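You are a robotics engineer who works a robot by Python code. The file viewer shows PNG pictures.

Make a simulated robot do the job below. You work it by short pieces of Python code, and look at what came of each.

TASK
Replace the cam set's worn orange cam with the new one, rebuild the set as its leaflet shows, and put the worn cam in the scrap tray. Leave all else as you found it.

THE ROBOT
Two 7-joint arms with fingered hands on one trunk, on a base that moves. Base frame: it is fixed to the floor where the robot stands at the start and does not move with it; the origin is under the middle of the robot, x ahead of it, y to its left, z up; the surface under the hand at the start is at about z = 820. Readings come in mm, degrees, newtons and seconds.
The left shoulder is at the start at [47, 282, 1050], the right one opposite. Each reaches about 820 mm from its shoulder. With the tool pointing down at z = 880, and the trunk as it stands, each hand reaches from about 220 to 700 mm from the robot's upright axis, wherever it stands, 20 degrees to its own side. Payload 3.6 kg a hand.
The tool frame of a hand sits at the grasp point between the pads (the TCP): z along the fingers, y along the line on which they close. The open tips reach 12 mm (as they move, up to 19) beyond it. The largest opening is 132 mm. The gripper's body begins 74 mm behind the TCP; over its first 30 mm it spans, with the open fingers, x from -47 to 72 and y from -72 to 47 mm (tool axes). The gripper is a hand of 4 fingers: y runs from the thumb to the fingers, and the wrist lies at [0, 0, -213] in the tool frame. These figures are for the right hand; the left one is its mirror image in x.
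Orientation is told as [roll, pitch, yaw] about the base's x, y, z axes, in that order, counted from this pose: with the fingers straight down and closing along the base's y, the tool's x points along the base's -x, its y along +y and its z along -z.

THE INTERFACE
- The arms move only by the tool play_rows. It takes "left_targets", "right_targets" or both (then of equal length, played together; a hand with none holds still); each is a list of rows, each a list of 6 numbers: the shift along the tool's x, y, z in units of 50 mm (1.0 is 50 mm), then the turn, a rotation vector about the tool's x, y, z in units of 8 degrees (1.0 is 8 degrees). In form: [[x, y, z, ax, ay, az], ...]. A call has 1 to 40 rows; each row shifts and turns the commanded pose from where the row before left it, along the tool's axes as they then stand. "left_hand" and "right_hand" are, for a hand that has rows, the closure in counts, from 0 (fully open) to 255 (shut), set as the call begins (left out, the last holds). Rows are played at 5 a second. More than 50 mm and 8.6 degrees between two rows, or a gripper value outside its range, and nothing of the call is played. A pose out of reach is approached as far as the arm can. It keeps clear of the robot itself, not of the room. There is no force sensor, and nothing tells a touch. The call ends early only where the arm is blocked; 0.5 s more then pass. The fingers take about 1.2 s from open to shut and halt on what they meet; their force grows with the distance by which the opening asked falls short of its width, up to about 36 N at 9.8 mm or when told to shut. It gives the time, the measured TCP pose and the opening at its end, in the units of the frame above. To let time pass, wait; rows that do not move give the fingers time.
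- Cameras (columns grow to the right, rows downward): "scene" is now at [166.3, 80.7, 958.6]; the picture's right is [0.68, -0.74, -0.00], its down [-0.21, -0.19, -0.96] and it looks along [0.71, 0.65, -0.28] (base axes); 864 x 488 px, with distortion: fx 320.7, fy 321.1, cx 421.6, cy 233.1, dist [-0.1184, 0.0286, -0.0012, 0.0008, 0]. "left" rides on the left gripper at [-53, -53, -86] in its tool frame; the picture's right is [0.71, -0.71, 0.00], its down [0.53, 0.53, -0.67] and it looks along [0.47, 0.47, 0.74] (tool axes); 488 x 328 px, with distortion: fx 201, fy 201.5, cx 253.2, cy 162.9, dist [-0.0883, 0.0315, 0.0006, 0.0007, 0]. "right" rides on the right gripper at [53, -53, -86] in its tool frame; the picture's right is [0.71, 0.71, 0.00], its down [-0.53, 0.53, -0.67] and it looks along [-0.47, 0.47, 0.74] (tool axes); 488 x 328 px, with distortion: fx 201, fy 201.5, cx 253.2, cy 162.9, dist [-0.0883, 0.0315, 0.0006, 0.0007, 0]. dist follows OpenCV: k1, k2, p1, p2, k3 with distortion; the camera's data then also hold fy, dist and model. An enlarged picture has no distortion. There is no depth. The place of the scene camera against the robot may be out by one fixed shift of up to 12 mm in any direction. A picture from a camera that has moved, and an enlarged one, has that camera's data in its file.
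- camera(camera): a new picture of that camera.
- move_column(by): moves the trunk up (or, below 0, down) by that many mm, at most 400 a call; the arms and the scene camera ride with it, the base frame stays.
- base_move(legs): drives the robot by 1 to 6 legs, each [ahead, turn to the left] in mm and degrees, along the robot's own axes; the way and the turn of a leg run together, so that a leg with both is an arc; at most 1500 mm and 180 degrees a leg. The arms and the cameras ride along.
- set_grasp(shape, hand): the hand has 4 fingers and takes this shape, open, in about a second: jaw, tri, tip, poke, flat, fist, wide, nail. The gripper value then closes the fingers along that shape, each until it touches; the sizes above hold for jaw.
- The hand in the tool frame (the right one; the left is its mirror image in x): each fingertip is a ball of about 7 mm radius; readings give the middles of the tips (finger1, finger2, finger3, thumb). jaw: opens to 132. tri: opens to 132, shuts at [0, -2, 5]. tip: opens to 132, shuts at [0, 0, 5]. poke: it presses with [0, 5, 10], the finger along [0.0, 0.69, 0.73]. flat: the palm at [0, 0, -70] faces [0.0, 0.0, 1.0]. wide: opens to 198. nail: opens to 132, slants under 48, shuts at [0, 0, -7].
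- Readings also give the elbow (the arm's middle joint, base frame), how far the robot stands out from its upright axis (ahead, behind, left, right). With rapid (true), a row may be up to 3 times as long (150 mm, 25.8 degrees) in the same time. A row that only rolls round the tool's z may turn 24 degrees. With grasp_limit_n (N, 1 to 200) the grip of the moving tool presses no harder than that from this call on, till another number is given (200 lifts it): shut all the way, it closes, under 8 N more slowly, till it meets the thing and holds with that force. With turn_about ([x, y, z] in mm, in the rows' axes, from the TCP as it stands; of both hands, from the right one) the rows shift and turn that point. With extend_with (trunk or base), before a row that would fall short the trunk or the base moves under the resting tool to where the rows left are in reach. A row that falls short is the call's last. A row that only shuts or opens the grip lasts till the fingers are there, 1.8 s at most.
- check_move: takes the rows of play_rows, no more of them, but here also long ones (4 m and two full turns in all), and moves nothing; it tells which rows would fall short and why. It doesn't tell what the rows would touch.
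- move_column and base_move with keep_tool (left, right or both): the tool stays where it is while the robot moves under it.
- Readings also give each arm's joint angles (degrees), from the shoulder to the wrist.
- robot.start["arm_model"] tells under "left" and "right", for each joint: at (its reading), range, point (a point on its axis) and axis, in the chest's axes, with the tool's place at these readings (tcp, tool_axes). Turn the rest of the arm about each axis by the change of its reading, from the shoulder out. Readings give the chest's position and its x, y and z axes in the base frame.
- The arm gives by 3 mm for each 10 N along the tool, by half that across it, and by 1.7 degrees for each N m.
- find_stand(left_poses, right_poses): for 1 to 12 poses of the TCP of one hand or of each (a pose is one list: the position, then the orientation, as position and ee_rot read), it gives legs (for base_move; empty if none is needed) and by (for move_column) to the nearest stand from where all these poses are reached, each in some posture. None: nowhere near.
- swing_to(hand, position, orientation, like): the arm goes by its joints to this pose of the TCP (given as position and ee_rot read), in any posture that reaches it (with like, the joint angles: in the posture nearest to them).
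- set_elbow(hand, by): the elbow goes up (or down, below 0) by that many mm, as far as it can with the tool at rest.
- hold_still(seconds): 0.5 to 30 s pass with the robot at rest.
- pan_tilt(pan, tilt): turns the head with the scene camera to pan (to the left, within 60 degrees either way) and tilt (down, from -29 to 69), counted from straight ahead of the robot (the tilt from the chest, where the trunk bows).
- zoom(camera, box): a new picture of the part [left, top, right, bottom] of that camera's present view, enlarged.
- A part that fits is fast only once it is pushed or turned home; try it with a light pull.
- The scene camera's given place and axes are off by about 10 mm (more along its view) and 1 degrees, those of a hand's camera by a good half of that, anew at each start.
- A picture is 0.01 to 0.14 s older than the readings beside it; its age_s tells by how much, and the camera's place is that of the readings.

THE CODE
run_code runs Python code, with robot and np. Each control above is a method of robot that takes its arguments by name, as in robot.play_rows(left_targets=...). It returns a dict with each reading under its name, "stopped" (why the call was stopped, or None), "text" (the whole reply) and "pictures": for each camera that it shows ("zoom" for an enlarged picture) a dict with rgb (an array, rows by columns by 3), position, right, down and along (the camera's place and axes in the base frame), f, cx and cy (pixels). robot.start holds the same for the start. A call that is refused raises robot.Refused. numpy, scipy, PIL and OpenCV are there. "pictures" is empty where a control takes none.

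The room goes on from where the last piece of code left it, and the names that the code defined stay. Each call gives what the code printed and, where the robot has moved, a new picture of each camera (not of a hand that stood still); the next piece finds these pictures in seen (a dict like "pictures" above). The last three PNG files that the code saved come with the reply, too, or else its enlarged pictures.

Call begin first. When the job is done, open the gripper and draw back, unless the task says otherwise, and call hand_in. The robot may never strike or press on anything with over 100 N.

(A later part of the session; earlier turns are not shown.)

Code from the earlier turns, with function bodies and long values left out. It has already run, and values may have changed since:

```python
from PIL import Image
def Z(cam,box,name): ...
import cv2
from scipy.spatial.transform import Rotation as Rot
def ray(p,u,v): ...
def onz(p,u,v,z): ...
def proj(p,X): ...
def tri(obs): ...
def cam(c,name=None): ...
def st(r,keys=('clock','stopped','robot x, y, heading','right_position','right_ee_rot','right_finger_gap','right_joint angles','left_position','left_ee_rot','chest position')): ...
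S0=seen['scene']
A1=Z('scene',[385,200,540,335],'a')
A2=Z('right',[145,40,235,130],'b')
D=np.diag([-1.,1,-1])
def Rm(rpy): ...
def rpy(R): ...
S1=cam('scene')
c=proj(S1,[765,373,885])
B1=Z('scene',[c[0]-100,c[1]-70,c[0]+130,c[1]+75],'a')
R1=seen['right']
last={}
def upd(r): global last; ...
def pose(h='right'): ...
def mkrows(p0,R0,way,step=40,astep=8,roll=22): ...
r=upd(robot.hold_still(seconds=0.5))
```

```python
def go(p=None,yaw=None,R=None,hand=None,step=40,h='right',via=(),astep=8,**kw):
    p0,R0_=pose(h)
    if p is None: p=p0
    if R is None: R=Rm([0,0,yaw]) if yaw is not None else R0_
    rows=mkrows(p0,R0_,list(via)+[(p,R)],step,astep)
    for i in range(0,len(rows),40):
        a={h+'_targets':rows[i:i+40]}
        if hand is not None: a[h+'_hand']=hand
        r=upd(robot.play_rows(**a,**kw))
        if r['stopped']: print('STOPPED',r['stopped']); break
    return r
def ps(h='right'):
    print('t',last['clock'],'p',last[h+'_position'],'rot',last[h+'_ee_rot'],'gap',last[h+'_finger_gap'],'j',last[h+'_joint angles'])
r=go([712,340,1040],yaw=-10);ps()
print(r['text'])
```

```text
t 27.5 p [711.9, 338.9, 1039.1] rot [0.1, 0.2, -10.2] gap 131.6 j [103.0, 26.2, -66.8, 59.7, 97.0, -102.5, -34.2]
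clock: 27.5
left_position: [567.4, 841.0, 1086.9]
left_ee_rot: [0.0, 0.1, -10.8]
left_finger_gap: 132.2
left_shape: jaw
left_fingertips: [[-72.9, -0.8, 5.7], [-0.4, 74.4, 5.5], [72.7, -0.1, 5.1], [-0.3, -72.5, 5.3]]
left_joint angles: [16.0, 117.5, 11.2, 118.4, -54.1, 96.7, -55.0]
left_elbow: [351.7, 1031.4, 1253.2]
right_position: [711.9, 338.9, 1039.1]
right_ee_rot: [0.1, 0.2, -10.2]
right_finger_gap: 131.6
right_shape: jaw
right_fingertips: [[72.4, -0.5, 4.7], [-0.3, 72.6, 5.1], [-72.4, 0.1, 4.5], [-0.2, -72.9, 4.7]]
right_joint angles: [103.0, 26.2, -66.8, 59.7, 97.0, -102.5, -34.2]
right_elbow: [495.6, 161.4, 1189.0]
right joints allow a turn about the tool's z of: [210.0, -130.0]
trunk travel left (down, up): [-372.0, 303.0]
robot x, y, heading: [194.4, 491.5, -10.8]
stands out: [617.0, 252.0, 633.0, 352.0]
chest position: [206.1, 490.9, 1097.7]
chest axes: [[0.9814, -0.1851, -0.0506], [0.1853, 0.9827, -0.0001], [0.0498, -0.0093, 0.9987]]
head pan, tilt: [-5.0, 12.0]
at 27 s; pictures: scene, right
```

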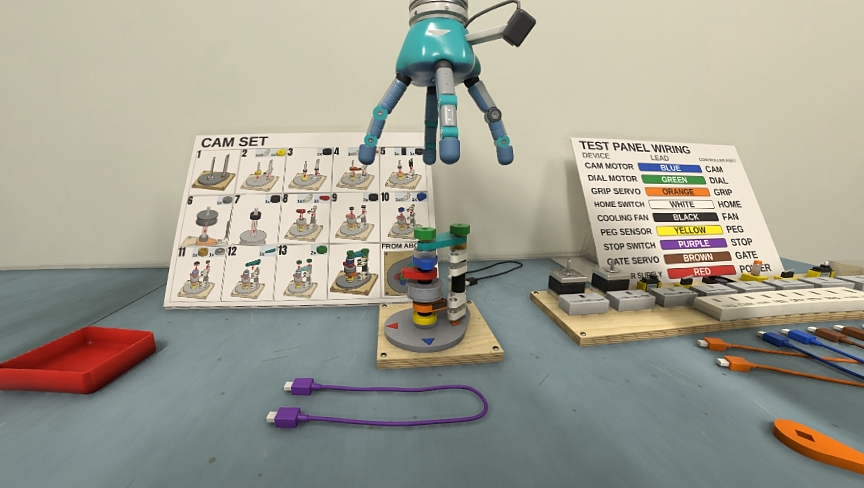

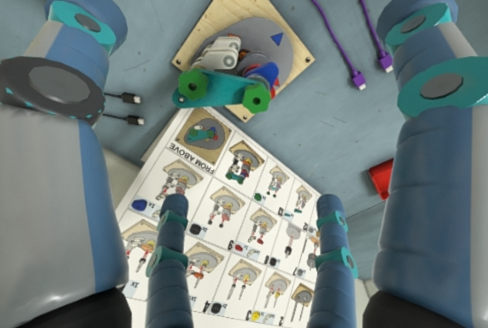

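```python
def grip(c,h='right',n=1,**kw):
    r=upd(robot.play_rows(**{h+'_targets':[[0]*6]*n,h+'_hand':int(round(c))},**kw)); return r
ims=[]
def snap():
    p=robot.zoom(camera='scene',box=[330,0,550,200])['pictures']['zoom']; return p['rgb'][:,170:700]
for sh in ['jaw','tri','tip','nail']:
    r=upd(robot.set_grasp(shape=sh,hand='right')); print(sh,r['right_fingertips'],r['right_finger_gap'])
    for c in (128,200,255):
        r=grip(c); print(c,r['right_fingertips'],r['right_finger_gap'])
        if c==200: ims.append(snap())
    
Image.fromarray(np.vstack([np.hstack(ims[:2]),np.hstack(ims[2:])])).save('a.png')
```

```text
jaw [[72.4, -0.5, 4.7], [-0.3, 72.6, 5.1], [-72.4, 0.1, 4.5], [-0.2, -72.9, 4.7]] 131.6
128 [[38.7, 0.1, 5.7], [-0.3, 39.2, 4.5], [-39.2, 0.1, 5.3], [-0.5, -39.0, 4.6]] 66.0
200 [[18.0, 0.2, 4.8], [0.5, 18.1, 4.6], [-17.9, 0.3, 3.8], [-0.2, -19.7, 4.9]] 29.0
255 [[7.1, 0.0, 6.0], [0.0, 5.8, 4.6], [-7.5, 0.2, 5.6], [0.9, -4.9, 5.4]] 0.0
tri [[63.6, -0.2, 8.3], [-0.1, 65.2, 8.1], [-63.8, 0.0, 8.2], [0.6, -66.9, 6.9]] 124.8
128 [[38.5, -0.5, 5.2], [0.2, 38.7, 4.6], [-39.0, 0.4, 5.0], [-0.5, -39.7, 6.1]] 64.9
200 [[13.0, -0.1, 1.4], [0.3, 12.9, 1.5], [-12.7, -0.2, 2.0], [0.0, -17.4, 3.3]] 28.6
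255 [[5.6, 0.7, 4.2], [0.2, 4.0, 5.5], [-5.8, 0.1, 4.4], [0.5, -4.7, 4.5]] 0.0
tip [[87.7, -0.2, -2.4], [0.3, 68.1, 7.3], [-88.3, -0.4, -1.5], [-0.4, -66.7, 7.2]] 124.8
128 [[94.8, 0.5, -9.0], [-0.3, 36.5, 5.3], [-94.7, -0.1, -7.1], [-0.9, -37.6, 5.3]] 61.7
200 [[93.4, 0.1, -6.1], [0.3, 18.4, 5.3], [-92.6, 0.0, -5.8], [0.3, -19.7, 5.4]] 25.9
255 [[91.6, -0.1, -6.0], [-0.2, 5.1, 4.5], [-92.1, 0.4, -5.7], [0.2, -3.3, 4.8]] 0.0
nail [[95.5, -0.7, -8.2], [-0.1, 68.8, 7.6], [-95.2, -1.1, -9.2], [-0.3, -67.3, 7.6]] 131.9
128 [[95.5, -0.7, -8.2], [-0.4, 39.0, 1.6], [-95.9, 0.6, -8.7], [1.3, -39.7, 2.3]] 64.5
200 [[96.0, -0.1, -9.2], [-0.1, 19.9, -7.0], [-95.9, 0.6, -8.7], [-0.4, -21.0, -7.3]] 27.0
255 [[94.8, 0.4, -7.2], [0.4, 5.6, -6.8], [-94.1, 0.1, -8.3], [0.8, -3.5, -6.9]] 0.3
at 52 s; pictures: scene, right, a.png
```

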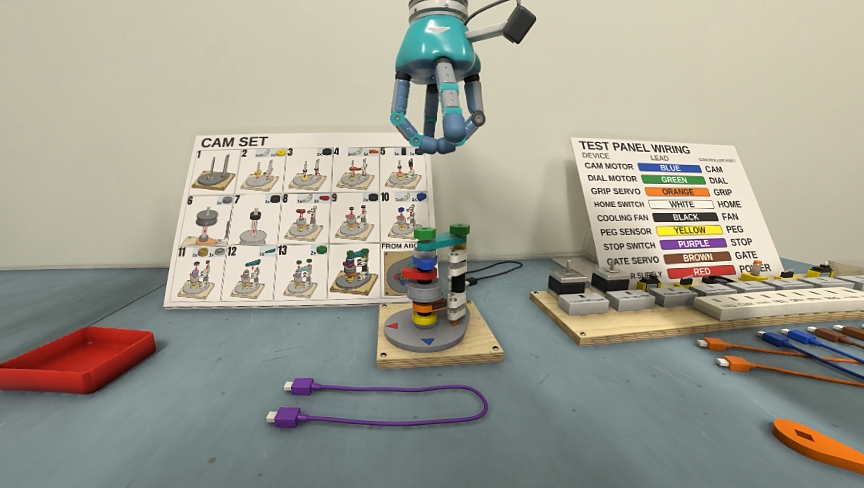

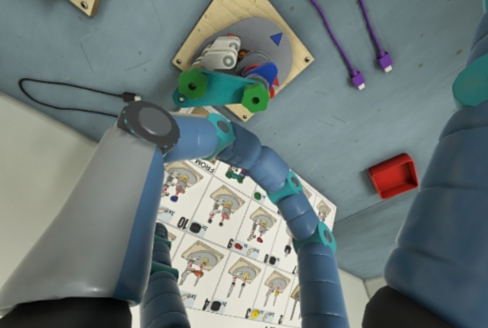

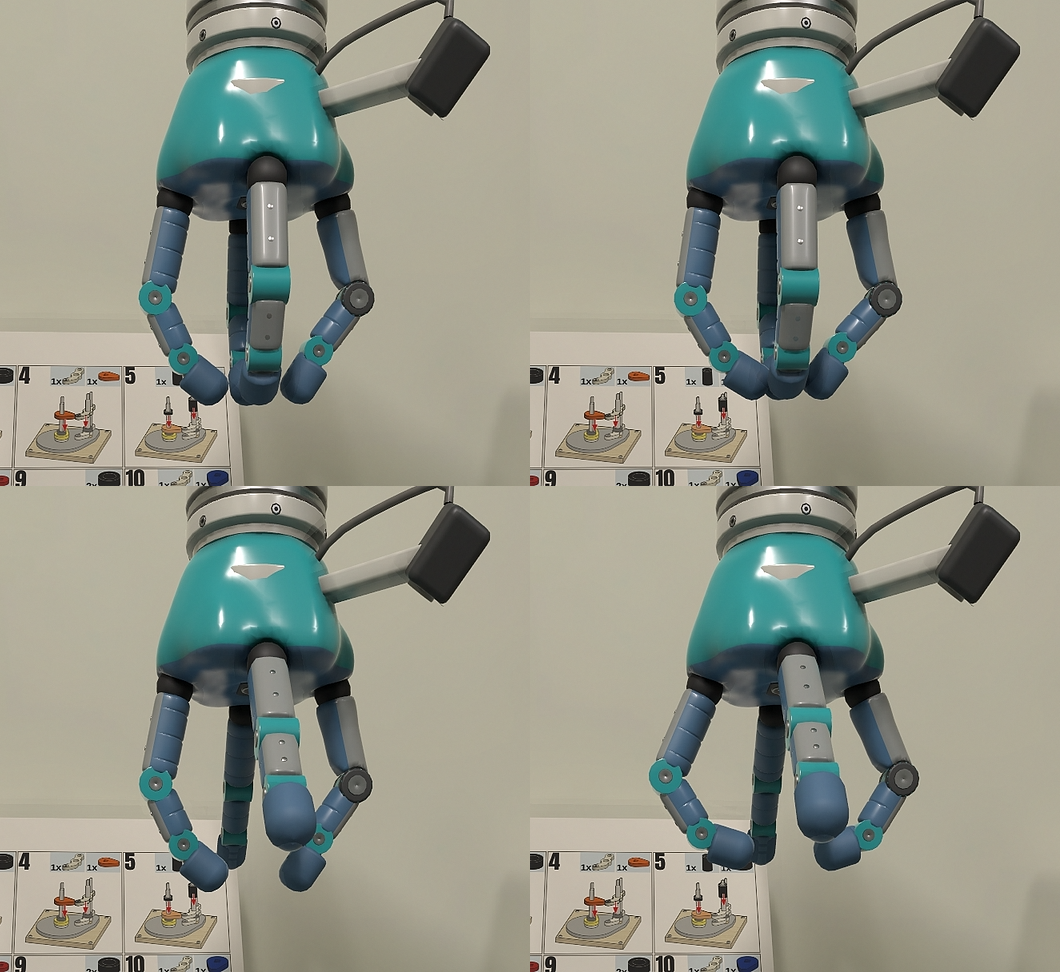

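```python
upd(robot.set_grasp(shape='jaw',hand='right')); grip(0)
def zoomat(c,X,half,ref=None,name=None):
    # zoom round world point X; half = half width in source px
    p=ref if ref is not None else cam(c)
    H,W=p['rgb'].shape[:2]
    u,v=proj(p,X); hh=half*H/W
    u=min(max(u,half),W-half); v=min(max(v,hh),H-hh)
    z=robot.zoom(camera=c,box=[u-half,v-hh,u+half,v+hh])['pictures']['zoom']
    if name: Image.fromarray(z['rgb']).save(name+'.png')
    return z
cal=[]
poses=[([690,360,1010],[0,0,-10]),([650,320,1010],[0,0,35]),([700,280,1020],[0,0,80]),([740,300,1030],[0,0,110]),([720,380,1020],[0,0,-55]),([740,400,1030],[0,0,-100]),([700,400,1040],[0,0,-145]),([700,340,1040],[0,-18,-55]),([690,340,1040],[0,14,-30]),([690,330,1040],[18,0,-10]),([680,340,1040],[-18,0,-10]),([640,380,1080],[0,0,-40])]
for P,o in poses:
    rows=mkrows(*pose(),[(P,Rm(o))])
    r=go(P,R=Rm(o)); r=upd(robot.hold_still(seconds=0.6)); ps()
    full=cam('right')
    z=zoomat('right',[730,340,880],100,full)
    cal.append(dict(p=pose()[0],R=pose()[1],full=full,z=z))
ims=[c['z']['rgb'] for c in cal]
Image.fromarray(np.vstack([np.hstack(ims[i:i+3]) for i in range(0,12,3)])).save('a.png')
```

```text
t 54.3 p [689.5, 360.6, 1009.5] rot [-0.1, -0.2, -9.9] gap 131.9 j [99.7, 27.0, -66.8, 69.8, 96.0, -99.9, -26.5]
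t 56.4 p [650.4, 319.0, 1010.1] rot [0.0, 0.1, 35.1] gap 131.9 j [96.2, 37.1, -64.1, 85.6, 97.9, -101.2, -65.8]
t 58.6 p [699.4, 281.3, 1019.8] rot [0.1, 0.0, 79.8] gap 131.9 j [95.7, 35.3, -62.3, 71.0, 93.7, -103.8, -123.8]
t 60.3 p [739.0, 300.1, 1030.3] rot [-0.1, -0.2, 110.2] gap 131.9 j [100.2, 25.5, -62.8, 51.2, 90.5, -104.3, -163.7]
t 65.6 p [721.3, 379.9, 1019.3] rot [0.2, -0.3, -55.2] gap 131.9 j [102.4, 18.5, -65.2, 53.3, 92.8, -101.5, 11.1]
t 67.9 p [740.1, 400.0, 1030.6] rot [-0.3, 0.0, -100.0] gap 131.9 j [107.7, 9.5, -66.9, 34.0, 93.6, -101.9, 46.8]
t 70.0 p [699.0, 399.2, 1039.9] rot [-0.1, 0.0, -144.7] gap 131.9 j [104.8, 19.2, -66.0, 57.8, 96.6, -102.1, 105.8]
t 73.4 p [699.7, 341.5, 1041.6] rot [0.3, -18.1, -55.4] gap 131.9 j [107.1, 26.9, -73.9, 73.5, 88.3, -102.4, 21.8]
t 75.7 p [691.4, 339.4, 1037.5] rot [-0.2, 13.9, -29.8] gap 131.9 j [101.1, 24.8, -64.5, 52.2, 105.9, -108.3, -17.8]
t 77.5 p [688.6, 330.7, 1040.0] rot [18.0, 0.0, -10.1] gap 131.9 j [91.3, 38.7, -56.9, 79.0, 100.9, -91.6, -29.3]
t 79.5 p [681.1, 338.6, 1042.5] rot [-18.0, 0.2, -10.2] gap 131.9 j [110.2, 21.7, -81.2, 61.3, 100.7, -107.7, -30.0]
t 81.5 p [641.0, 379.1, 1077.8] rot [0.0, 0.0, -39.8] gap 131.9 j [113.9, 32.6, -77.1, 77.5, 113.4, -95.6, 9.2]
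at 81 s; pictures: scene, right, a.png
```

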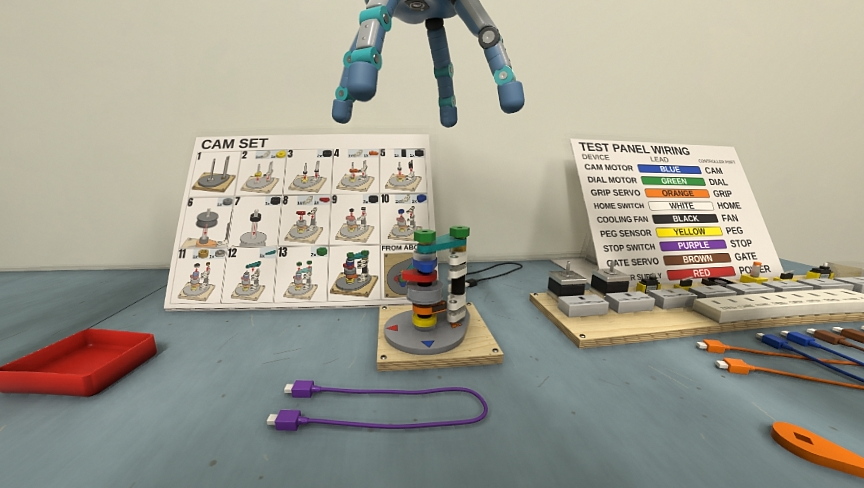

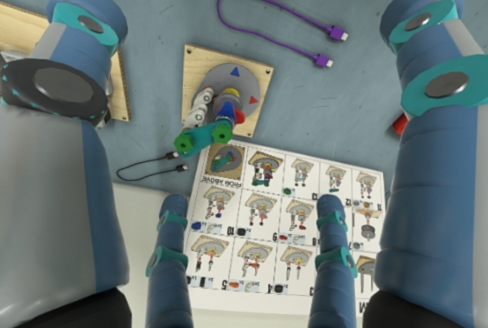

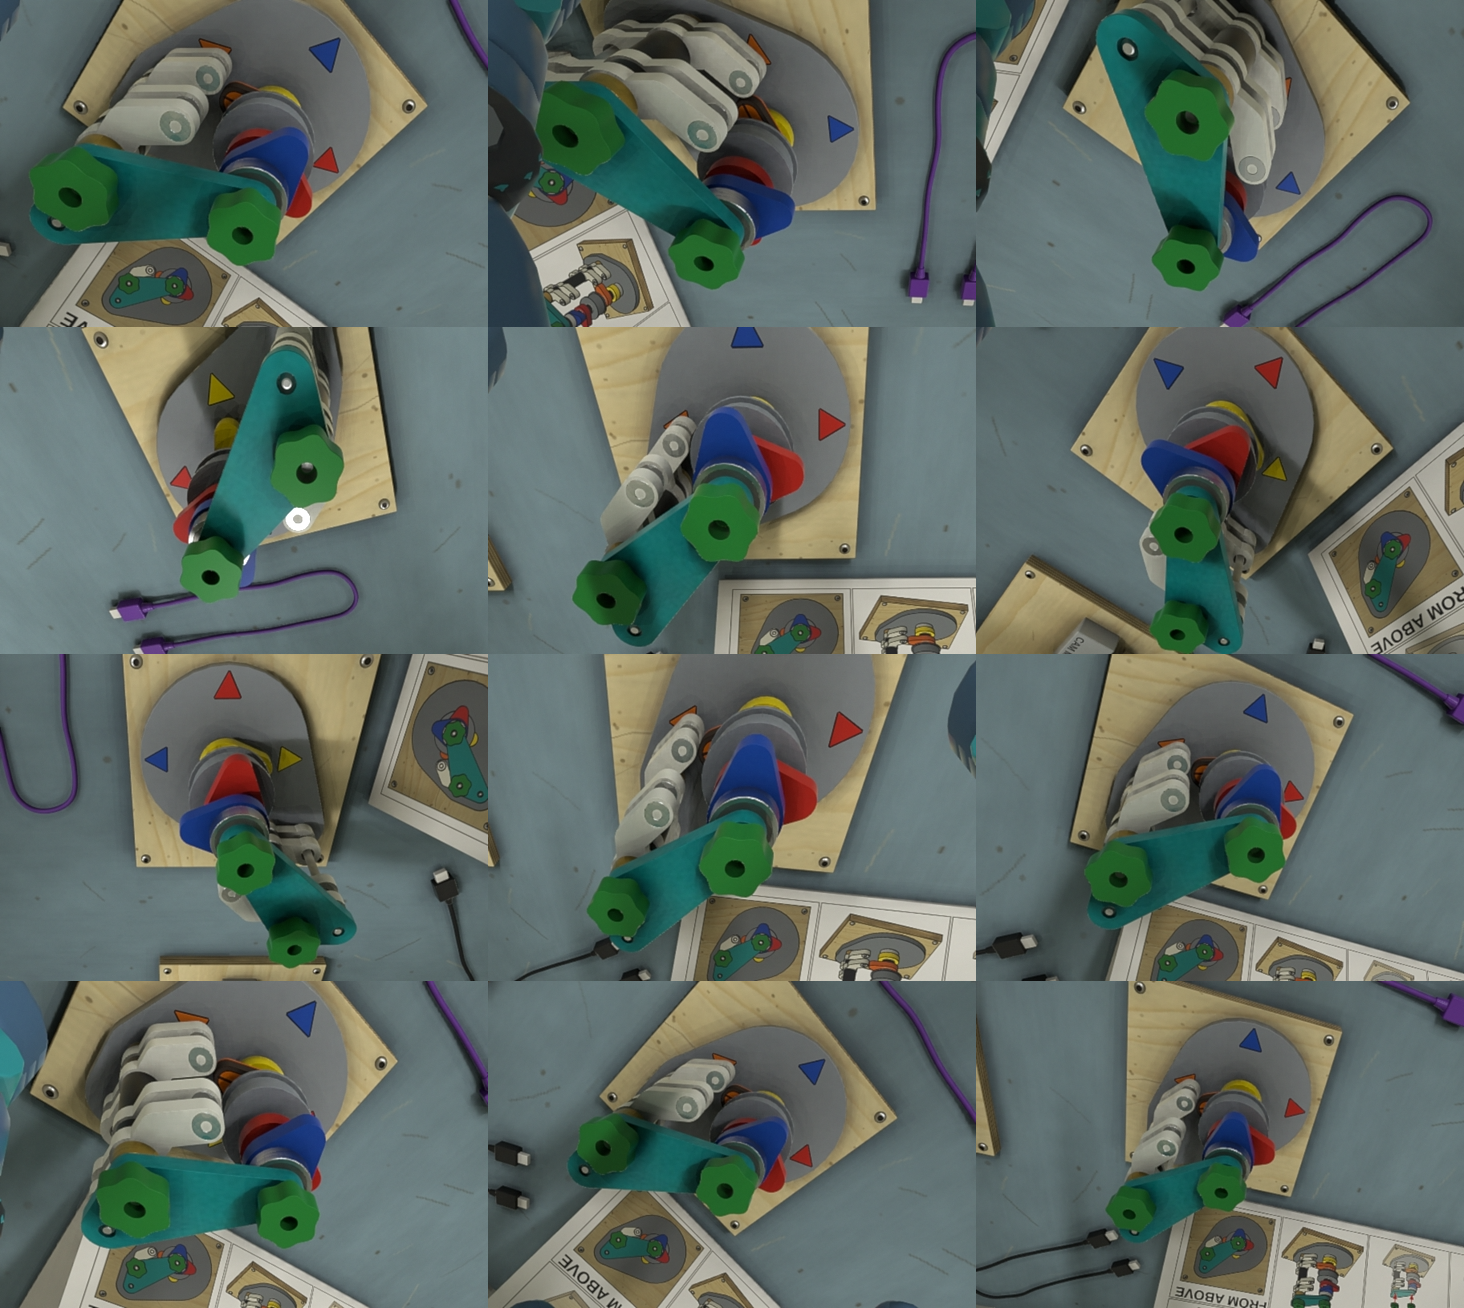

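```python
from scipy.optimize import least_squares
from scipy import ndimage as ndi
F=[dict(n1=(242,235),n2=(70,197),blue=(326,53),FL=(409,105),BR=(80,107),lev=(173,126)),
dict(n1=(704,263),n2=(565,134),blue=(838,129),FL=(864,201),lev=(702,133)),
dict(n1=(1186,266),n2=(1187,121),blue=(1288,184),FR=(1392,102),BR=(1080,107),guide=(1128,48),lev=(1252,168)),
dict(n1=(210,577),n2=(306,472),guide=(287,382),BL=(100,340),FR=(384,504),yellow=(219,389),lev=(297,519)),
dict(n1=(719,529),n2=(605,599),red=(829,424),BL=(845,548),lev=(640,493)),
dict(n1=(1183,534),n2=(1177,634),blue=(1168,372),red=(1270,372),yellow=(1274,469),FR=(1086,450),BL=(1377,449)),
dict(n1=(245,869),n2=(294,949),blue=(158,759),red=(228,687),yellow=(287,759),FL=(136,662),BL=(366,661),FR=(146,859),guide=(338,931)),
dict(n1=(734,868),n2=(615,913),red=(844,731),BL=(825,861),lev=(657,815)),
dict(n1=(1256,854),n2=(1118,879),blue=(1257,709),FL=(1339,720),BR=(1085,835),BL=(1261,888),guide=(1109,911),lev=(1174,800)),
dict(n1=(289,1223),n2=(135,1208),blue=(303,1018),FL=(381,1063),BR=(49,1091),lev=(205,1127)),
dict(n1=(725,1191),n2=(603,1148),blue=(813,1070),red=(802,1156),FL=(880,1117),BL=(735,1224),BR=(612,1097),lev=(686,1107)),
dict(n1=(1221,1192),n2=(1128,1214),blue=(1251,1041),red=(1294,1108),FL=(1331,1040),FR=(1139,987),BL=(1283,1187))]
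Hh,Ww=cal[0]['z']['rgb'].shape[:2];print(Hh,Ww)
def refine(im,n,u,v):
    im=im.astype(float);yy,xx=np.mgrid[:im.shape[0],:im.shape[1]]
    rr=np.hypot(xx-u,yy-v)
    if n in('blue','red','yellow'):
        s_=im.max(2)-im.min(2); m=(s_>0.5*s_[int(v),int(u)])&(rr<25)
        lab,_=ndi.label(m); m=lab==lab[int(v),int(u)]
        return xx[m].mean(),yy[m].mean()
    if n in('n1','n2'):
        g=im[...,1]; bg=np.median(g[(rr>15)&(rr<19)]); m=(g<0.72*bg)&(rr<17)
        m=ndi.binary_fill_holes(m); pts=np.stack([xx[m],yy[m]],1).astype(np.int32)
        hull=cv2.convexHull(pts);M=cv2.moments(hull)
        return M['m10']/M['m00'],M['m01']/M['m00']
    return u,v
obs=[]
for i,f in enumerate(F):
    for n,(u,v) in f.items():
        u-=Ww*(i%3);v-=Hh*(i//3)
        u2,v2=refine(cal[i]['z']['rgb'],n,u,v)
        if np.hypot(u2-u,v2-v)>2: print(i,n,u2-u,v2-v)
        obs.append((i,n,u2,v2))
names=sorted(set(o[1] for o in obs))
def corr(p,x):
    # x: shift in camera axes (3), rotation in camera axes deg (3)
    M=np.stack([p['right'],p['down'],p['along']],1)
    U,_,Vt=np.linalg.svd(M);M=U@Vt
    q=dict(p);q['position']=p['position']+M@x[:3];M2=M@Rot.from_rotvec(np.radians(x[3:6])).as_matrix()
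    q['right'],q['down'],q['along']=M2.T
    return q
X0=np.array([tri([(cal[i]['z'],u,v) for i,n_,u,v in obs if n_==n])[0] for n in names])
def res(x):
    X=x[6:].reshape(-1,3);cs=[corr(c['z'],x[:6]) for c in cal]
    return np.concatenate([proj(cs[i],X[names.index(n)])-[u,v] for i,n,u,v in obs])
sol=least_squares(res,np.r_[np.zeros(6),X0.ravel()],loss='soft_l1')
HC=sol.x[:6];print(HC,np.sqrt(np.mean(res(sol.x)**2)))
cov=np.linalg.inv(sol.jac.T@sol.jac);print(np.sqrt(np.diag(cov))[:9])
PT={n:sol.x[6:].reshape(-1,3)[k] for k,n in enumerate(names)}
for n in names: print(n,PT[n])
e=res(sol.x).reshape(-1,2)
for i in range(12): print(i,e[[k for k,o in enumerate(obs) if o[0]==i]].mean(0),e[[k for k,o in enumerate(obs) if o[0]==i]].std(0))
print(cal[0]['z']['f'])
```

```text
327 488
3 yellow -1.415816326530603 2.415816326530617
6 n2 -0.4415249871200899 -6.1931993817619855
11 n2 0.7009803921568505 4.243137254901939
[ 1.81  3.36 15.71 -0.84 -0.39  0.09] 15.327704829497346
[0.38 0.65 0.45 0.15 0.1  0.11 0.4  0.37 1.14]
BL [803.53 385.02 831.96]
BR [748.47 277.08 895.18]
FL [682.29 406.47 832.45]
FR [661.5  285.43 832.49]
blue [685.21 355.74 840.59]
guide [766.55 294.43 941.28]
lev [716.9  315.45 926.47]
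n1 [722.56 349.22 957.09]
n2 [742.4  298.83 955.43]
red [729.15 386.64 840.74]
yellow [760.13 342.44 839.06]
0 [1.37 2.11] [3.04 0.47]
1 [-1.06 -0.04] [0.59 0.35]
2 [ 22.32 -19.08] [54.11 37.02]
3 [-0.33  1.61] [0.36 1.19]
4 [-0.34 -0.34] [0.54 0.31]
5 [ 0.37 -0.14] [0.47 0.28]
6 [-0.35  1.  ] [0.3  2.18]
7 [-0.58 -1.47] [0.6 0.6]
8 [0.2  0.12] [1.12 3.05]
9 [5.15 1.68] [10.86  6.08]
10 [-0.3  -1.16] [0.39 1.83]
11 [0.28 0.45] [0.85 1.52]
462.5
at 81 s; pictures: none, as the robot has not moved
```

```python
obs=[(i,'BL' if (i==2 and n=='BR') else n,u,v) for i,n,u,v in obs if not((i,n) in[(6,'n2'),(11,'n2'),(3,'yellow')])]
X0=np.array([tri([(cal[i]['z'],u,v) for i,n_,u,v in obs if n_==n])[0] for n in names])
sol=least_squares(res,np.r_[np.zeros(6),X0.ravel()],loss='soft_l1')
HC=sol.x[:6];print(HC,np.sqrt(np.mean(res(sol.x)**2)))
cov=np.linalg.inv(sol.jac.T@sol.jac);print(np.sqrt(np.diag(cov))[:9])
PT={n:sol.x[6:].reshape(-1,3)[k] for k,n in enumerate(names)}
for n in names: print(n,PT[n])
e=res(sol.x).reshape(-1,2)
for i in range(12): print(i,e[[k for k,o in enumerate(obs) if o[0]==i]].mean(0),e[[k for k,o in enumerate(obs) if o[0]==i]].std(0))
for c in cal[:4]:
    z=c['z'];print(c['R'].T@(z['position']-c['p']),c['R'].T@z['along'],z['f'],z['cx'],z['cy'])
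```

```text
[ 2.11  3.27 15.3  -0.92 -0.46  0.05] 1.409595076397199
[0.4  0.66 0.46 0.15 0.1  0.11 0.56 0.38 1.4 ]
BL [803.08 385.13 833.15]
BR [781.2  264.34 834.7 ]
FL [682.36 406.37 832.9 ]
FR [661.49 285.53 833.35]
blue [685.24 355.66 841.14]
guide [766.62 294.33 941.52]
lev [716.92 315.42 926.66]
n1 [722.58 349.25 957.27]
n2 [742.31 298.76 955.73]
red [729.06 386.59 841.44]
yellow [763.5  334.3  820.03]
0 [2.34 1.97] [1.37 0.57]
1 [-0.9  -0.08] [0.49 0.41]
2 [ 0.13 -3.83] [0.6  1.71]
3 [-0.29  2.19] [0.37 0.82]
4 [-0.24 -0.33] [0.41 0.36]
5 [ 0.31 -0.16] [0.48 0.29]
6 [-0.19  0.28] [0.36 0.55]
7 [-0.64 -1.29] [0.49 0.56]
8 [-0.16  0.95] [1.04 0.48]
9 [ 0.46 -0.74] [0.19 0.57]
10 [-0.38 -0.83] [0.25 0.5 ]
11 [0.44 0.92] [0.95 0.51]
[ 52.26 -54.91 -87.69] [-0.47  0.47  0.74] 462.5 326.3 320.6
[ 52.13 -51.35 -85.31] [-0.47  0.47  0.74] 460.5 402.3 298.1
[ 52.43 -52.36 -87.79] [-0.47  0.47  0.74] 461.4 363.7 315.3
[ 54.75 -54.48 -85.6 ] [-0.47  0.47  0.74] 462.8 309.6 326.7
at 81 s; pictures: none, as the robot has not moved
```

```python
for c in cal:
    z=c['z'];f=c['full']
    M=np.stack([z['right'],z['down'],z['along']],1)
    print(c['R'].T@(z['position']-c['p']),c['R'].T@(f['position']-c['p']),np.round((c['R'].T@M).T.ravel(),3).tolist())
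r=robot.zoom(camera='right',box=[100,0,400,200]);print(r['text']); print(r.keys())
r=robot.camera(camera='right');print(r['text'])
for i in range(3):
    r=robot.hold_still(seconds=1);print(r['right_position'],r['right_ee_rot'],r['chest position'],robot.camera(camera='right')['pictures']['right']['position'])
```

```text
[ 52.26 -54.91 -87.69] [ 52.26 -54.91 -87.69] [0.706, 0.708, -0.0, -0.527, 0.525, -0.668, -0.473, 0.472, 0.744]
[ 52.13 -51.35 -85.31] [ 52.13 -51.35 -85.31] [0.706, 0.709, -0.0, -0.526, 0.523, -0.671, -0.475, 0.473, 0.742]
[ 52.43 -52.36 -87.79] [ 52.43 -52.36 -87.79] [0.707, 0.707, 0.002, -0.524, 0.526, -0.67, -0.475, 0.472, 0.743]
[ 54.75 -54.48 -85.6 ] [ 54.75 -54.48 -85.6 ] [0.705, 0.709, -0.002, -0.528, 0.524, -0.668, -0.473, 0.473, 0.744]
[ 51.94 -52.66 -88.36] [ 51.94 -52.66 -88.36] [0.707, 0.707, 0.001, -0.525, 0.526, -0.669, -0.473, 0.472, 0.744]
[ 51.92 -50.93 -86.03] [ 51.92 -50.93 -86.03] [0.706, 0.708, 0.003, -0.525, 0.526, -0.669, -0.476, 0.471, 0.743]
[ 54.65 -52.25 -87.21] [ 54.65 -52.25 -87.21] [0.704, 0.71, -0.0, -0.528, 0.524, -0.669, -0.475, 0.471, 0.743]
[ 50.47 -52.38 -85.16] [ 50.47 -52.38 -85.16] [0.709, 0.706, 0.002, -0.524, 0.528, -0.669, -0.473, 0.473, 0.743]
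[ 53.62 -53.21 -87.4 ] [ 53.62 -53.21 -87.4 ] [0.706, 0.708, -0.001, -0.527, 0.525, -0.668, -0.473, 0.472, 0.744]
[ 51.55 -52.97 -86.92] [ 51.55 -52.97 -86.92] [0.706, 0.708, -0.0, -0.526, 0.525, -0.669, -0.474, 0.473, 0.743]
[ 52.81 -53.18 -85.78] [ 52.81 -53.18 -85.78] [0.706, 0.708, -0.0, -0.526, 0.524, -0.67, -0.475, 0.473, 0.742]
[ 52.97 -53.12 -87.4 ] [ 52.97 -53.12 -87.4 ] [0.707, 0.707, -0.001, -0.526, 0.525, -0.669, -0.473, 0.474, 0.743]
1.52 times; it has an f, cx and cy of its own
dict_keys(['stopped', 'text', '1.52 times; it has an f, cx and cy of its own', 'pictures'])
taken
[640.9, 379.2, 1077.7] [0.0, 0.0, -39.8] [205.2, 492.3, 1098.7] [ 566.3  372.3 1165.2]
[640.9, 379.2, 1077.8] [0.0, 0.0, -39.8] [205.2, 492.3, 1098.7] [ 566.3  372.2 1165.2]
[640.9, 379.2, 1077.8] [0.0, 0.0, -39.8] [205.2, 492.3, 1098.7] [ 566.3  372.2 1165.2]
at 84 s; pictures: scene, 113_zoom.png
```

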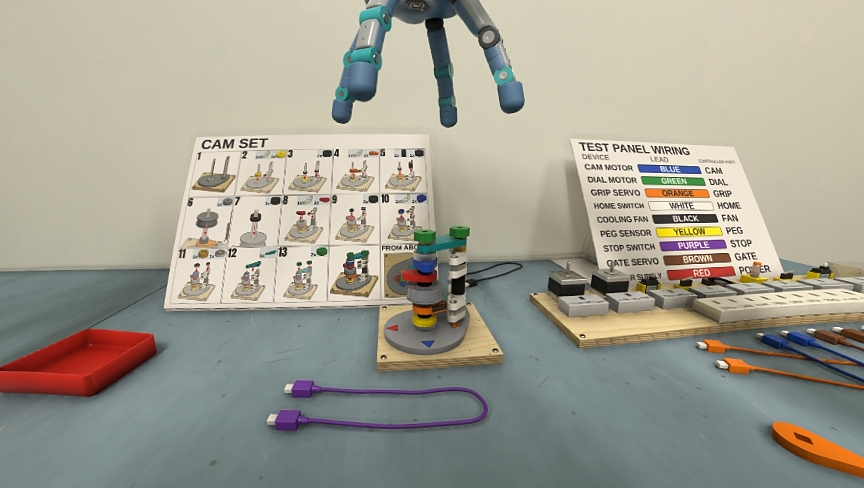

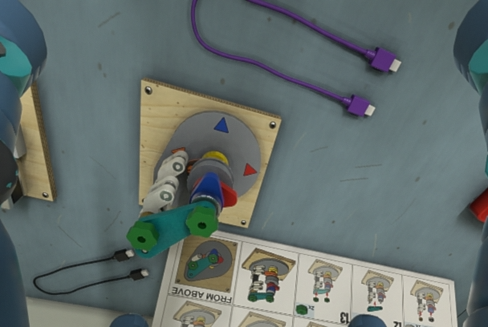

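```python
def camM(p):
    M=np.stack([p['right'],p['down'],p['along']],1);U,_,Vt=np.linalg.svd(M);return U@Vt
tN=np.mean([c['R'].T@(c['z']['position']-c['p']) for c in cal],0)
MN=Rot.from_matrix([c['R'].T@camM(c['z']) for c in cal]).mean().as_matrix();print(tN,MN.T)
def setcam(p,pos,M):
    q=dict(p);q['position']=pos;q['right'],q['down'],q['along']=M.T;return q
def rv(d): return Rot.from_rotvec(np.radians(d)).as_matrix()
def toolavg(p,R,z):
    R2=camM(z)@MN.T; Ra=Rot.from_matrix([R,R2]).mean().as_matrix()
    return (p+z['position']-Ra@tN)/2,Ra
TA=[toolavg(c['p'],c['R'],c['z']) for c in cal]
obs=[o for o in obs if o[1]!='yellow' or True]
nP=len(names)
def res2(x):
    tH=tN+x[:3];MH=MN@rv(x[3:6]);X=x[6:6+3*nP].reshape(-1,3);d=x[6+3*nP:].reshape(-1,6)
    cs=[]
    for i,c in enumerate(cal):
        R=rv(d[i,3:])@TA[i][1];p=TA[i][0]+d[i,:3]
        cs.append(setcam(c['z'],p+R@tH,R@MH))
    r=[(proj(cs[i],X[names.index(n)])-[u,v])/0.4 for i,n,u,v in obs]
    return np.r_[np.concatenate(r),(d/[.55,.55,.55,.08,.08,.08]).ravel()]
sol=least_squares(res2,np.r_[MN@HC[:3],HC[3:],np.array([PT[n] for n in names]).ravel(),np.zeros(72)],loss='soft_l1')
x=sol.x;tH=tN+x[:3];MH=MN@rv(x[3:6]);print(tH,x[:6]);rr=res2(x);print(rr[:-72].std(),rr[-72:].std())
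print(np.sqrt(np.diag(np.linalg.inv(sol.jac.T@sol.jac)))[:9])
PT={n:x[6:6+3*nP].reshape(-1,3)[k] for k,n in enumerate(names)}
for n in names: print(n,PT[n])
print(x[6+3*nP:].reshape(-1,6))
# overlay fingertips on the full picture
f=cal[-1]['full'];q=setcam(f,tH,MH);q0=setcam(f,tN,MN)
im=cv2.resize(f['rgb'],None,fx=2,fy=2,interpolation=cv2.INTER_CUBIC)
for t in [[0,73,5],[-73,0,5],[73,0,5],[0,-73,5]]:
    for qq,col in((q,(255,0,0)),(q0,(255,255,0))):
        u,v=proj(qq,t);d=np.linalg.norm(np.array(t)-qq['position'])
        cv2.circle(im,(int(2*u),int(2*v)),int(2*7*201/d),col,1)
Image.fromarray(im).save('a.png')
```

```text
[ 52.63 -52.82 -86.72] [[ 0.71  0.71  0.  ]
 [-0.53  0.52 -0.67]
 [-0.47  0.47  0.74]]
[ 43.97 -42.33 -76.35] [-8.66 10.49 10.37 -0.76 -0.12 -0.29]
1.0492041672915942 0.509001239726636
[0.6  0.46 1.11 0.09 0.13 0.15 0.63 0.49 1.75]
BL [801.7  385.92 832.92]
BR [783.39 265.33 830.58]
FL [681.59 405.85 833.57]
FR [662.05 285.47 832.82]
blue [685.12 355.76 840.58]
guide [766.04 295.55 941.76]
lev [716.71 315.92 926.74]
n1 [722.06 349.6  957.05]
n2 [742.21 299.63 955.24]
red [728.21 386.63 840.43]
yellow [759.52 342.89 838.77]
[[-0.04  0.2  -0.02  0.01 -0.01  0.01]
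 [ 0.03  0.58 -0.14  0.03 -0.    0.  ]
 [ 0.4  -0.41  0.1   0.05 -0.02 -0.08]
 [ 0.25  0.33  0.05 -0.12 -0.01  0.03]
 [-0.2  -0.17 -0.   -0.02  0.07 -0.  ]
 [ 0.11 -0.21 -0.17 -0.02  0.05  0.05]
 [-0.08 -0.32 -0.09  0.01 -0.04  0.01]
 [-0.12 -0.13 -0.24 -0.05 -0.01 -0.04]
 [-0.32  0.05  0.52  0.03 -0.03 -0.03]
 [-0.45 -0.08  0.32  0.03  0.05  0.03]
 [ 0.35  0.01 -0.93  0.   -0.02 -0.02]
 [ 0.07  0.26  0.37  0.02 -0.02  0.04]]
at 84 s; pictures: a.png
```

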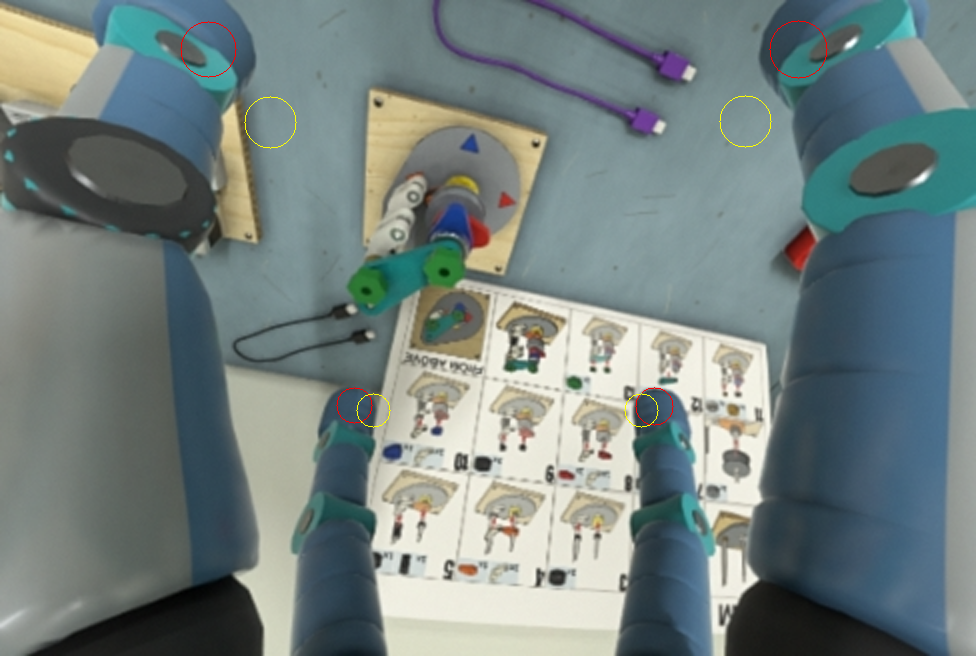

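```python
O=np.array([722.2,349.5]);TH=-9.4
ea=np.array([np.cos(np.radians(TH)),np.sin(np.radians(TH)),0]);el=np.array([-ea[1],ea[0],0])
def W(a,l,z): return np.r_[O,0]+a*ea+l*el+[0,0,z]
def L(X): X=np.array(X)-np.r_[O,0]; return np.array([X@ea,X@el,X[2]])
for n in names: print(n,L(PT[n]))
sc=cam('scene')
za=robot.zoom(camera='scene',box=[305,220,575,372])['pictures']['zoom']
zb=robot.zoom(camera='scene',box=[368,220,512,301])['pictures']['zoom']
zc=robot.zoom(camera='scene',box=[368,285,512,366])['pictures']['zoom']
for n,z in zip('abc',(za,zb,zc)): Image.fromarray(z['rgb']).save(n+'.png')
```

```text
BL [ 72.48  48.92 832.92]
BR [ 74.11 -73.05 830.58]
FL [-49.27  48.96 833.57]
FR [-48.88 -73.   832.82]
blue [-37.6    0.12 840.58]
guide [ 52.06 -46.07 941.76]
lev [  0.07 -34.03 926.74]
n1 [ -0.15   0.07 957.05]
n2 [ 27.89 -45.93 955.24]
red [ -0.13  37.62 840.43]
yellow [ 37.89  -0.42 838.77]
at 84 s; pictures: a.png, b.png, c.png
```

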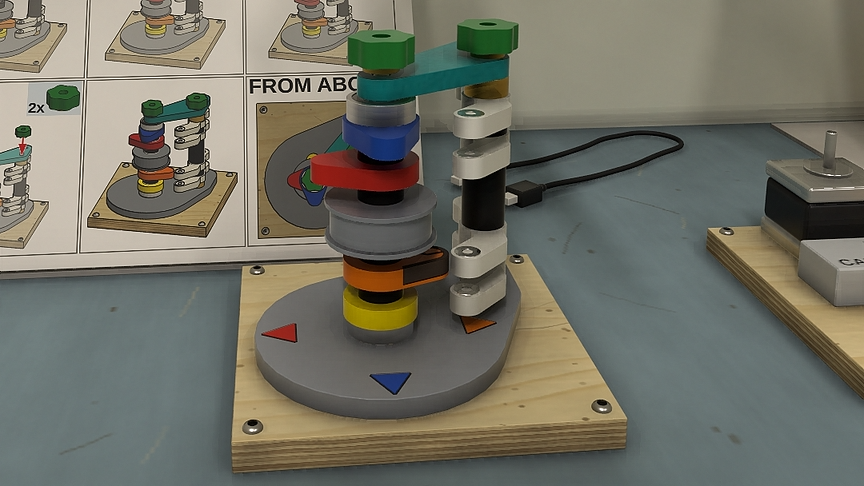

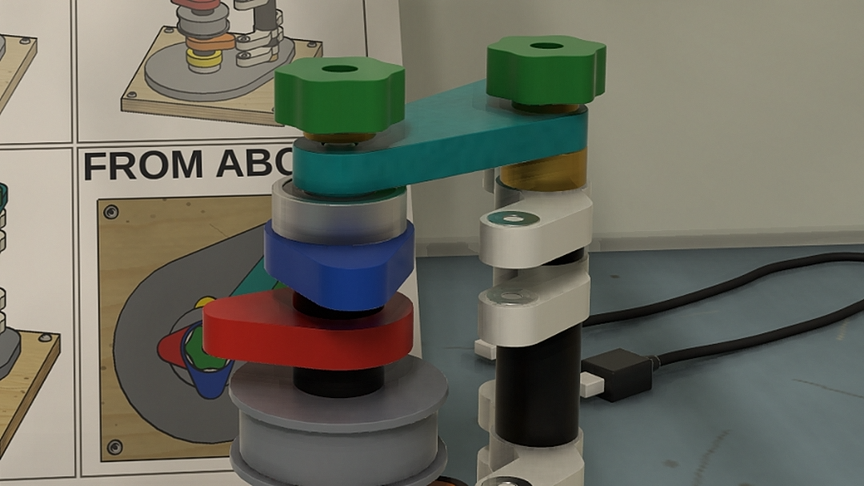

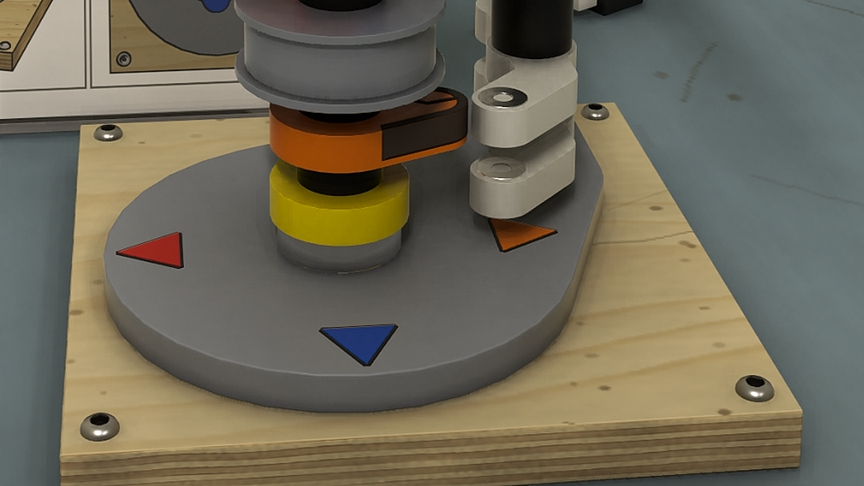

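```python
so=[(zb,'n1',340,68),(zb,'n2',546,45),(zb,'lev',513,218),(zc,'BL',107,128),(zc,'BR',595,108),(zc,'FL',99,420),(zc,'FR',754,382)]
def cent(im,u,v,rad=45):
    im=im.astype(float);yy,xx=np.mgrid[:im.shape[0],:im.shape[1]]
    s_=im.max(2)-im.min(2); m=(s_>0.5*s_[int(v),int(u)])&(np.hypot(xx-u,yy-v)<rad)
    lab,_=ndi.label(m); m=lab==lab[int(v),int(u)]
    return xx[m].mean(),yy[m].mean()
so+=[(zc,'blue',*cent(zc['rgb'],362,340)),(zc,'red',*cent(zc['rgb'],162,250))]
def res3(x):
    r=res2(x[6:]);X=x[12:12+3*nP].reshape(-1,3)
    return np.r_[r,np.concatenate([(proj(corr(z,x[:6]),X[names.index(n)])-[u,v])/1.0 for z,n,u,v in so]),x[:6]/[10,10,20,1,1,1]]
sol3=least_squares(res3,np.r_[np.zeros(6),sol.x],loss='soft_l1')
SC=sol3.x[:6];x=sol3.x[6:];tH=tN+x[:3];MH=MN@rv(x[3:6]);print(SC,tH,x[:6]);print(res3(sol3.x)[-24:])
PT={n:x[6:6+3*nP].reshape(-1,3)[k] for k,n in enumerate(names)}
for n in names: print(n,PT[n],L(PT[n]))
def ona(p,u,v,a):
    o,d=ray(p,u,v);ol=L(o);dl=np.array([d@ea,d@el,d[2]]);return ol+dl*(a-ol[0])/dl[0]
qb,qc=corr(zb,SC),corr(zc,SC)
print('cam',L(qb['position']))
def ring(q,n,uL,uR,vs):
    r=(ona(q,uL,vs[0],0)[1]-ona(q,uR,vs[0],0)[1])/2
    print(n,'r',round(r,2),'lc',round(ona(q,(uL+uR)/2,vs[0],0)[1],2),'z',[round(ona(q,(uL+uR)/2,v,-r)[2],1) for v in vs])
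ring(qb,'nut',275,405,[83,133]);ring(qb,'collar',303,376,[143]);ring(qb,'bridge',293,385,[153,194]);ring(qb,'bearing',272,406,[204,246])
ring(qb,'spacer',294,384,[319,397]);ring(qb,'red',266,412,[329,368]);ring(qb,'pulley',230,448,[424,431]);ring(qc,'pulley',236,444,[103,113])
ring(qc,'orange',270,409,[136,173]);ring(qc,'spacer',297,382,[195]);ring(qc,'yellow',270,409,[210,245]);ring(qc,'hub',277,401,[272])
print('red nose',ona(qb,203,325,0),'orange nose',ona(qc,467,110,0),'lever tip',ona(qc,471,110,0),ona(qb,480,240,0))
print('blue nose',ona(qb,355,266,-22),ona(qb,355,311,-22))
```

```text
[  0.97 -10.11  -3.05  -0.3   -0.35  -0.19] [ 44.18 -42.4  -76.34] [-8.44 10.42 10.38 -0.8  -0.14 -0.29]
[-0.71  0.29  0.48 -0.7   0.32 -0.21  0.45  0.56 -0.77  0.25  0.72  0.63 -0.14  0.8  -0.37 -1.81 -0.11 -0.55  0.1  -1.01 -0.15 -0.3  -0.35 -0.19]
BL [801.66 385.91 833.23] [ 72.44  48.89 833.23]
BR [782.27 265.57 832.78] [ 72.97 -72.99 832.78]
FL [681.61 405.85 833.86] [-49.25  48.96 833.86]
FR [662.15 285.57 833.38] [-48.81 -72.88 833.38]
blue [685.14 355.8  840.41] [-37.59   0.16 840.41]
guide [766.06 295.48 941.72] [ 52.09 -46.13 941.72]
lev [716.71 315.91 926.62] [  0.07 -34.04 926.62]
n1 [722.07 349.6  956.99] [ -0.15   0.08 956.99]
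n2 [742.24 299.57 955.16] [ 27.92 -45.98 955.16]
red [728.35 386.6  840.02] [  0.01  37.6  840.02]
yellow [759.27 343.52 840.37] [ 37.55   0.15 840.37]
cam [-348.29   39.85 1031.62]
nut r 12.37 lc -0.08 z [np.float64(956.9), np.float64(947.5)]
collar r 6.99 lc -0.04 z [np.float64(944.2)]
bridge r 8.82 lc 0.05 z [np.float64(942.8), np.float64(934.9)]
bearing r 12.93 lc 0.01 z [np.float64(934.1), np.float64(926.0)]
spacer r 8.8 lc -0.09 z [np.float64(910.3), np.float64(894.6)]
red r 14.29 lc -0.1 z [np.float64(910.3), np.float64(902.6)]
pulley r 21.58 lc -0.18 z [np.float64(894.5), np.float64(893.1)]
pulley r 21.46 lc -0.12 z [np.float64(880.7), np.float64(878.7)]
orange r 14.4 lc -0.04 z [np.float64(870.5), np.float64(862.5)]
spacer r 8.87 lc -0.09 z [np.float64(854.9)]
yellow r 14.54 lc -0.11 z [np.float64(854.6), np.float64(847.0)]
hub r 13.07 lc -0.06 z [np.float64(840.2)]
red nose [  0.    26.31 906.85] orange nose [  0.   -26.56 868.06] lever tip [  0.   -27.4  868.02] [  0.   -27.56 922.34]
blue nose [-22.    -0.44 925.02] [-22.    -0.49 916.45]
at 84 s; pictures: none, as the robot has not moved
```

```python
go(W(-110,10,1000),yaw=TH); ps()
ims=[]
def snap():
    p=robot.zoom(camera='scene',box=[270,20,590,230])['pictures']['zoom']; return p['rgb'][:,130:740]
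for sh in ['flat','poke','fist']:
    r=upd(robot.set_grasp(shape=sh,hand='right')); r=grip(0,n=3);print(sh,r['right_fingertips'],r['right_finger_gap'])
    for c in (40,80,128,200):
        r=grip(c,n=3); print(c,r['right_fingertips'],r['right_finger_gap'])
        if c==80: ims.append(snap())
r=upd(robot.set_grasp(shape='tip',hand='right'));r=grip(190,n=3);ims.append(snap())
Image.fromarray(np.vstack([np.hstack(ims[:2]),np.hstack(ims[2:])])).save('a.png')
```

```text
t 85.7 p [614.0, 378.8, 1001.1] rot [0.0, 0.0, -9.4] gap 131.9 j [104.9, 34.5, -77.0, 92.0, 106.0, -89.0, -12.3]
flat [[17.7, -0.2, 13.8], [-0.7, 25.0, 14.2], [-18.9, -0.4, 13.2], [-0.4, 19.4, -4.5]] 0.0
40 [[17.7, -0.2, 13.8], [0.5, 29.1, 14.3], [-14.2, -0.2, 12.4], [-0.1, 19.2, -2.6]] 0.0
80 [[17.7, -0.2, 13.8], [-0.2, 25.8, 13.6], [-12.7, 0.3, 11.8], [-0.1, 18.2, -3.1]] 0.0
128 [[17.7, -0.2, 13.8], [-0.2, 25.8, 13.6], [-12.7, 0.3, 11.8], [-0.1, 18.2, -3.1]] 0.0
200 [[17.7, -0.2, 13.8], [-0.2, 25.8, 13.6], [-10.0, 0.4, 11.1], [-0.1, 18.2, -3.1]] 0.0
poke [[18.6, -0.2, -25.8], [-0.3, 18.7, -27.4], [-19.7, 0.2, -27.3], [0.4, 0.5, 6.0]] 0.0
40 [[18.6, -0.2, -25.8], [-0.3, 18.7, -27.4], [-19.7, 0.2, -27.3], [0.4, 0.5, 6.0]] 0.0
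80 [[18.6, -0.2, -25.8], [-0.3, 18.7, -27.4], [-19.7, 0.2, -27.3], [0.4, 0.5, 6.0]] 0.0
128 [[18.6, -0.2, -25.8], [-0.3, 18.7, -27.4], [-19.7, 0.2, -27.3], [0.4, 0.5, 6.0]] 0.0
200 [[18.6, -0.2, -25.8], [-0.3, 18.7, -27.4], [-19.7, 0.2, -27.3], [0.4, 0.5, 6.0]] 0.0
fist [[4.4, -0.2, -12.9], [0.6, 6.2, -10.9], [-3.8, -0.2, -12.7], [0.0, 8.9, -23.3]] 0.0
40 [[5.0, -0.4, -15.5], [0.0, 7.2, -14.1], [-3.5, 0.2, -15.2], [-0.6, 10.1, -25.0]] 0.0
80 [[5.0, -0.4, -15.5], [0.0, 7.2, -14.1], [-3.5, 0.2, -15.2], [-0.6, 10.1, -25.0]] 0.0
128 [[5.0, -0.4, -15.5], [0.0, 7.2, -14.1], [-3.5, 0.2, -15.2], [-0.6, 10.1, -25.0]] 0.0
200 [[5.0, -0.4, -15.5], [0.0, 7.2, -14.1], [-3.5, 0.2, -15.2], [-0.6, 10.1, -25.0]] 0.0
at 164 s; pictures: scene, right, a.png
```

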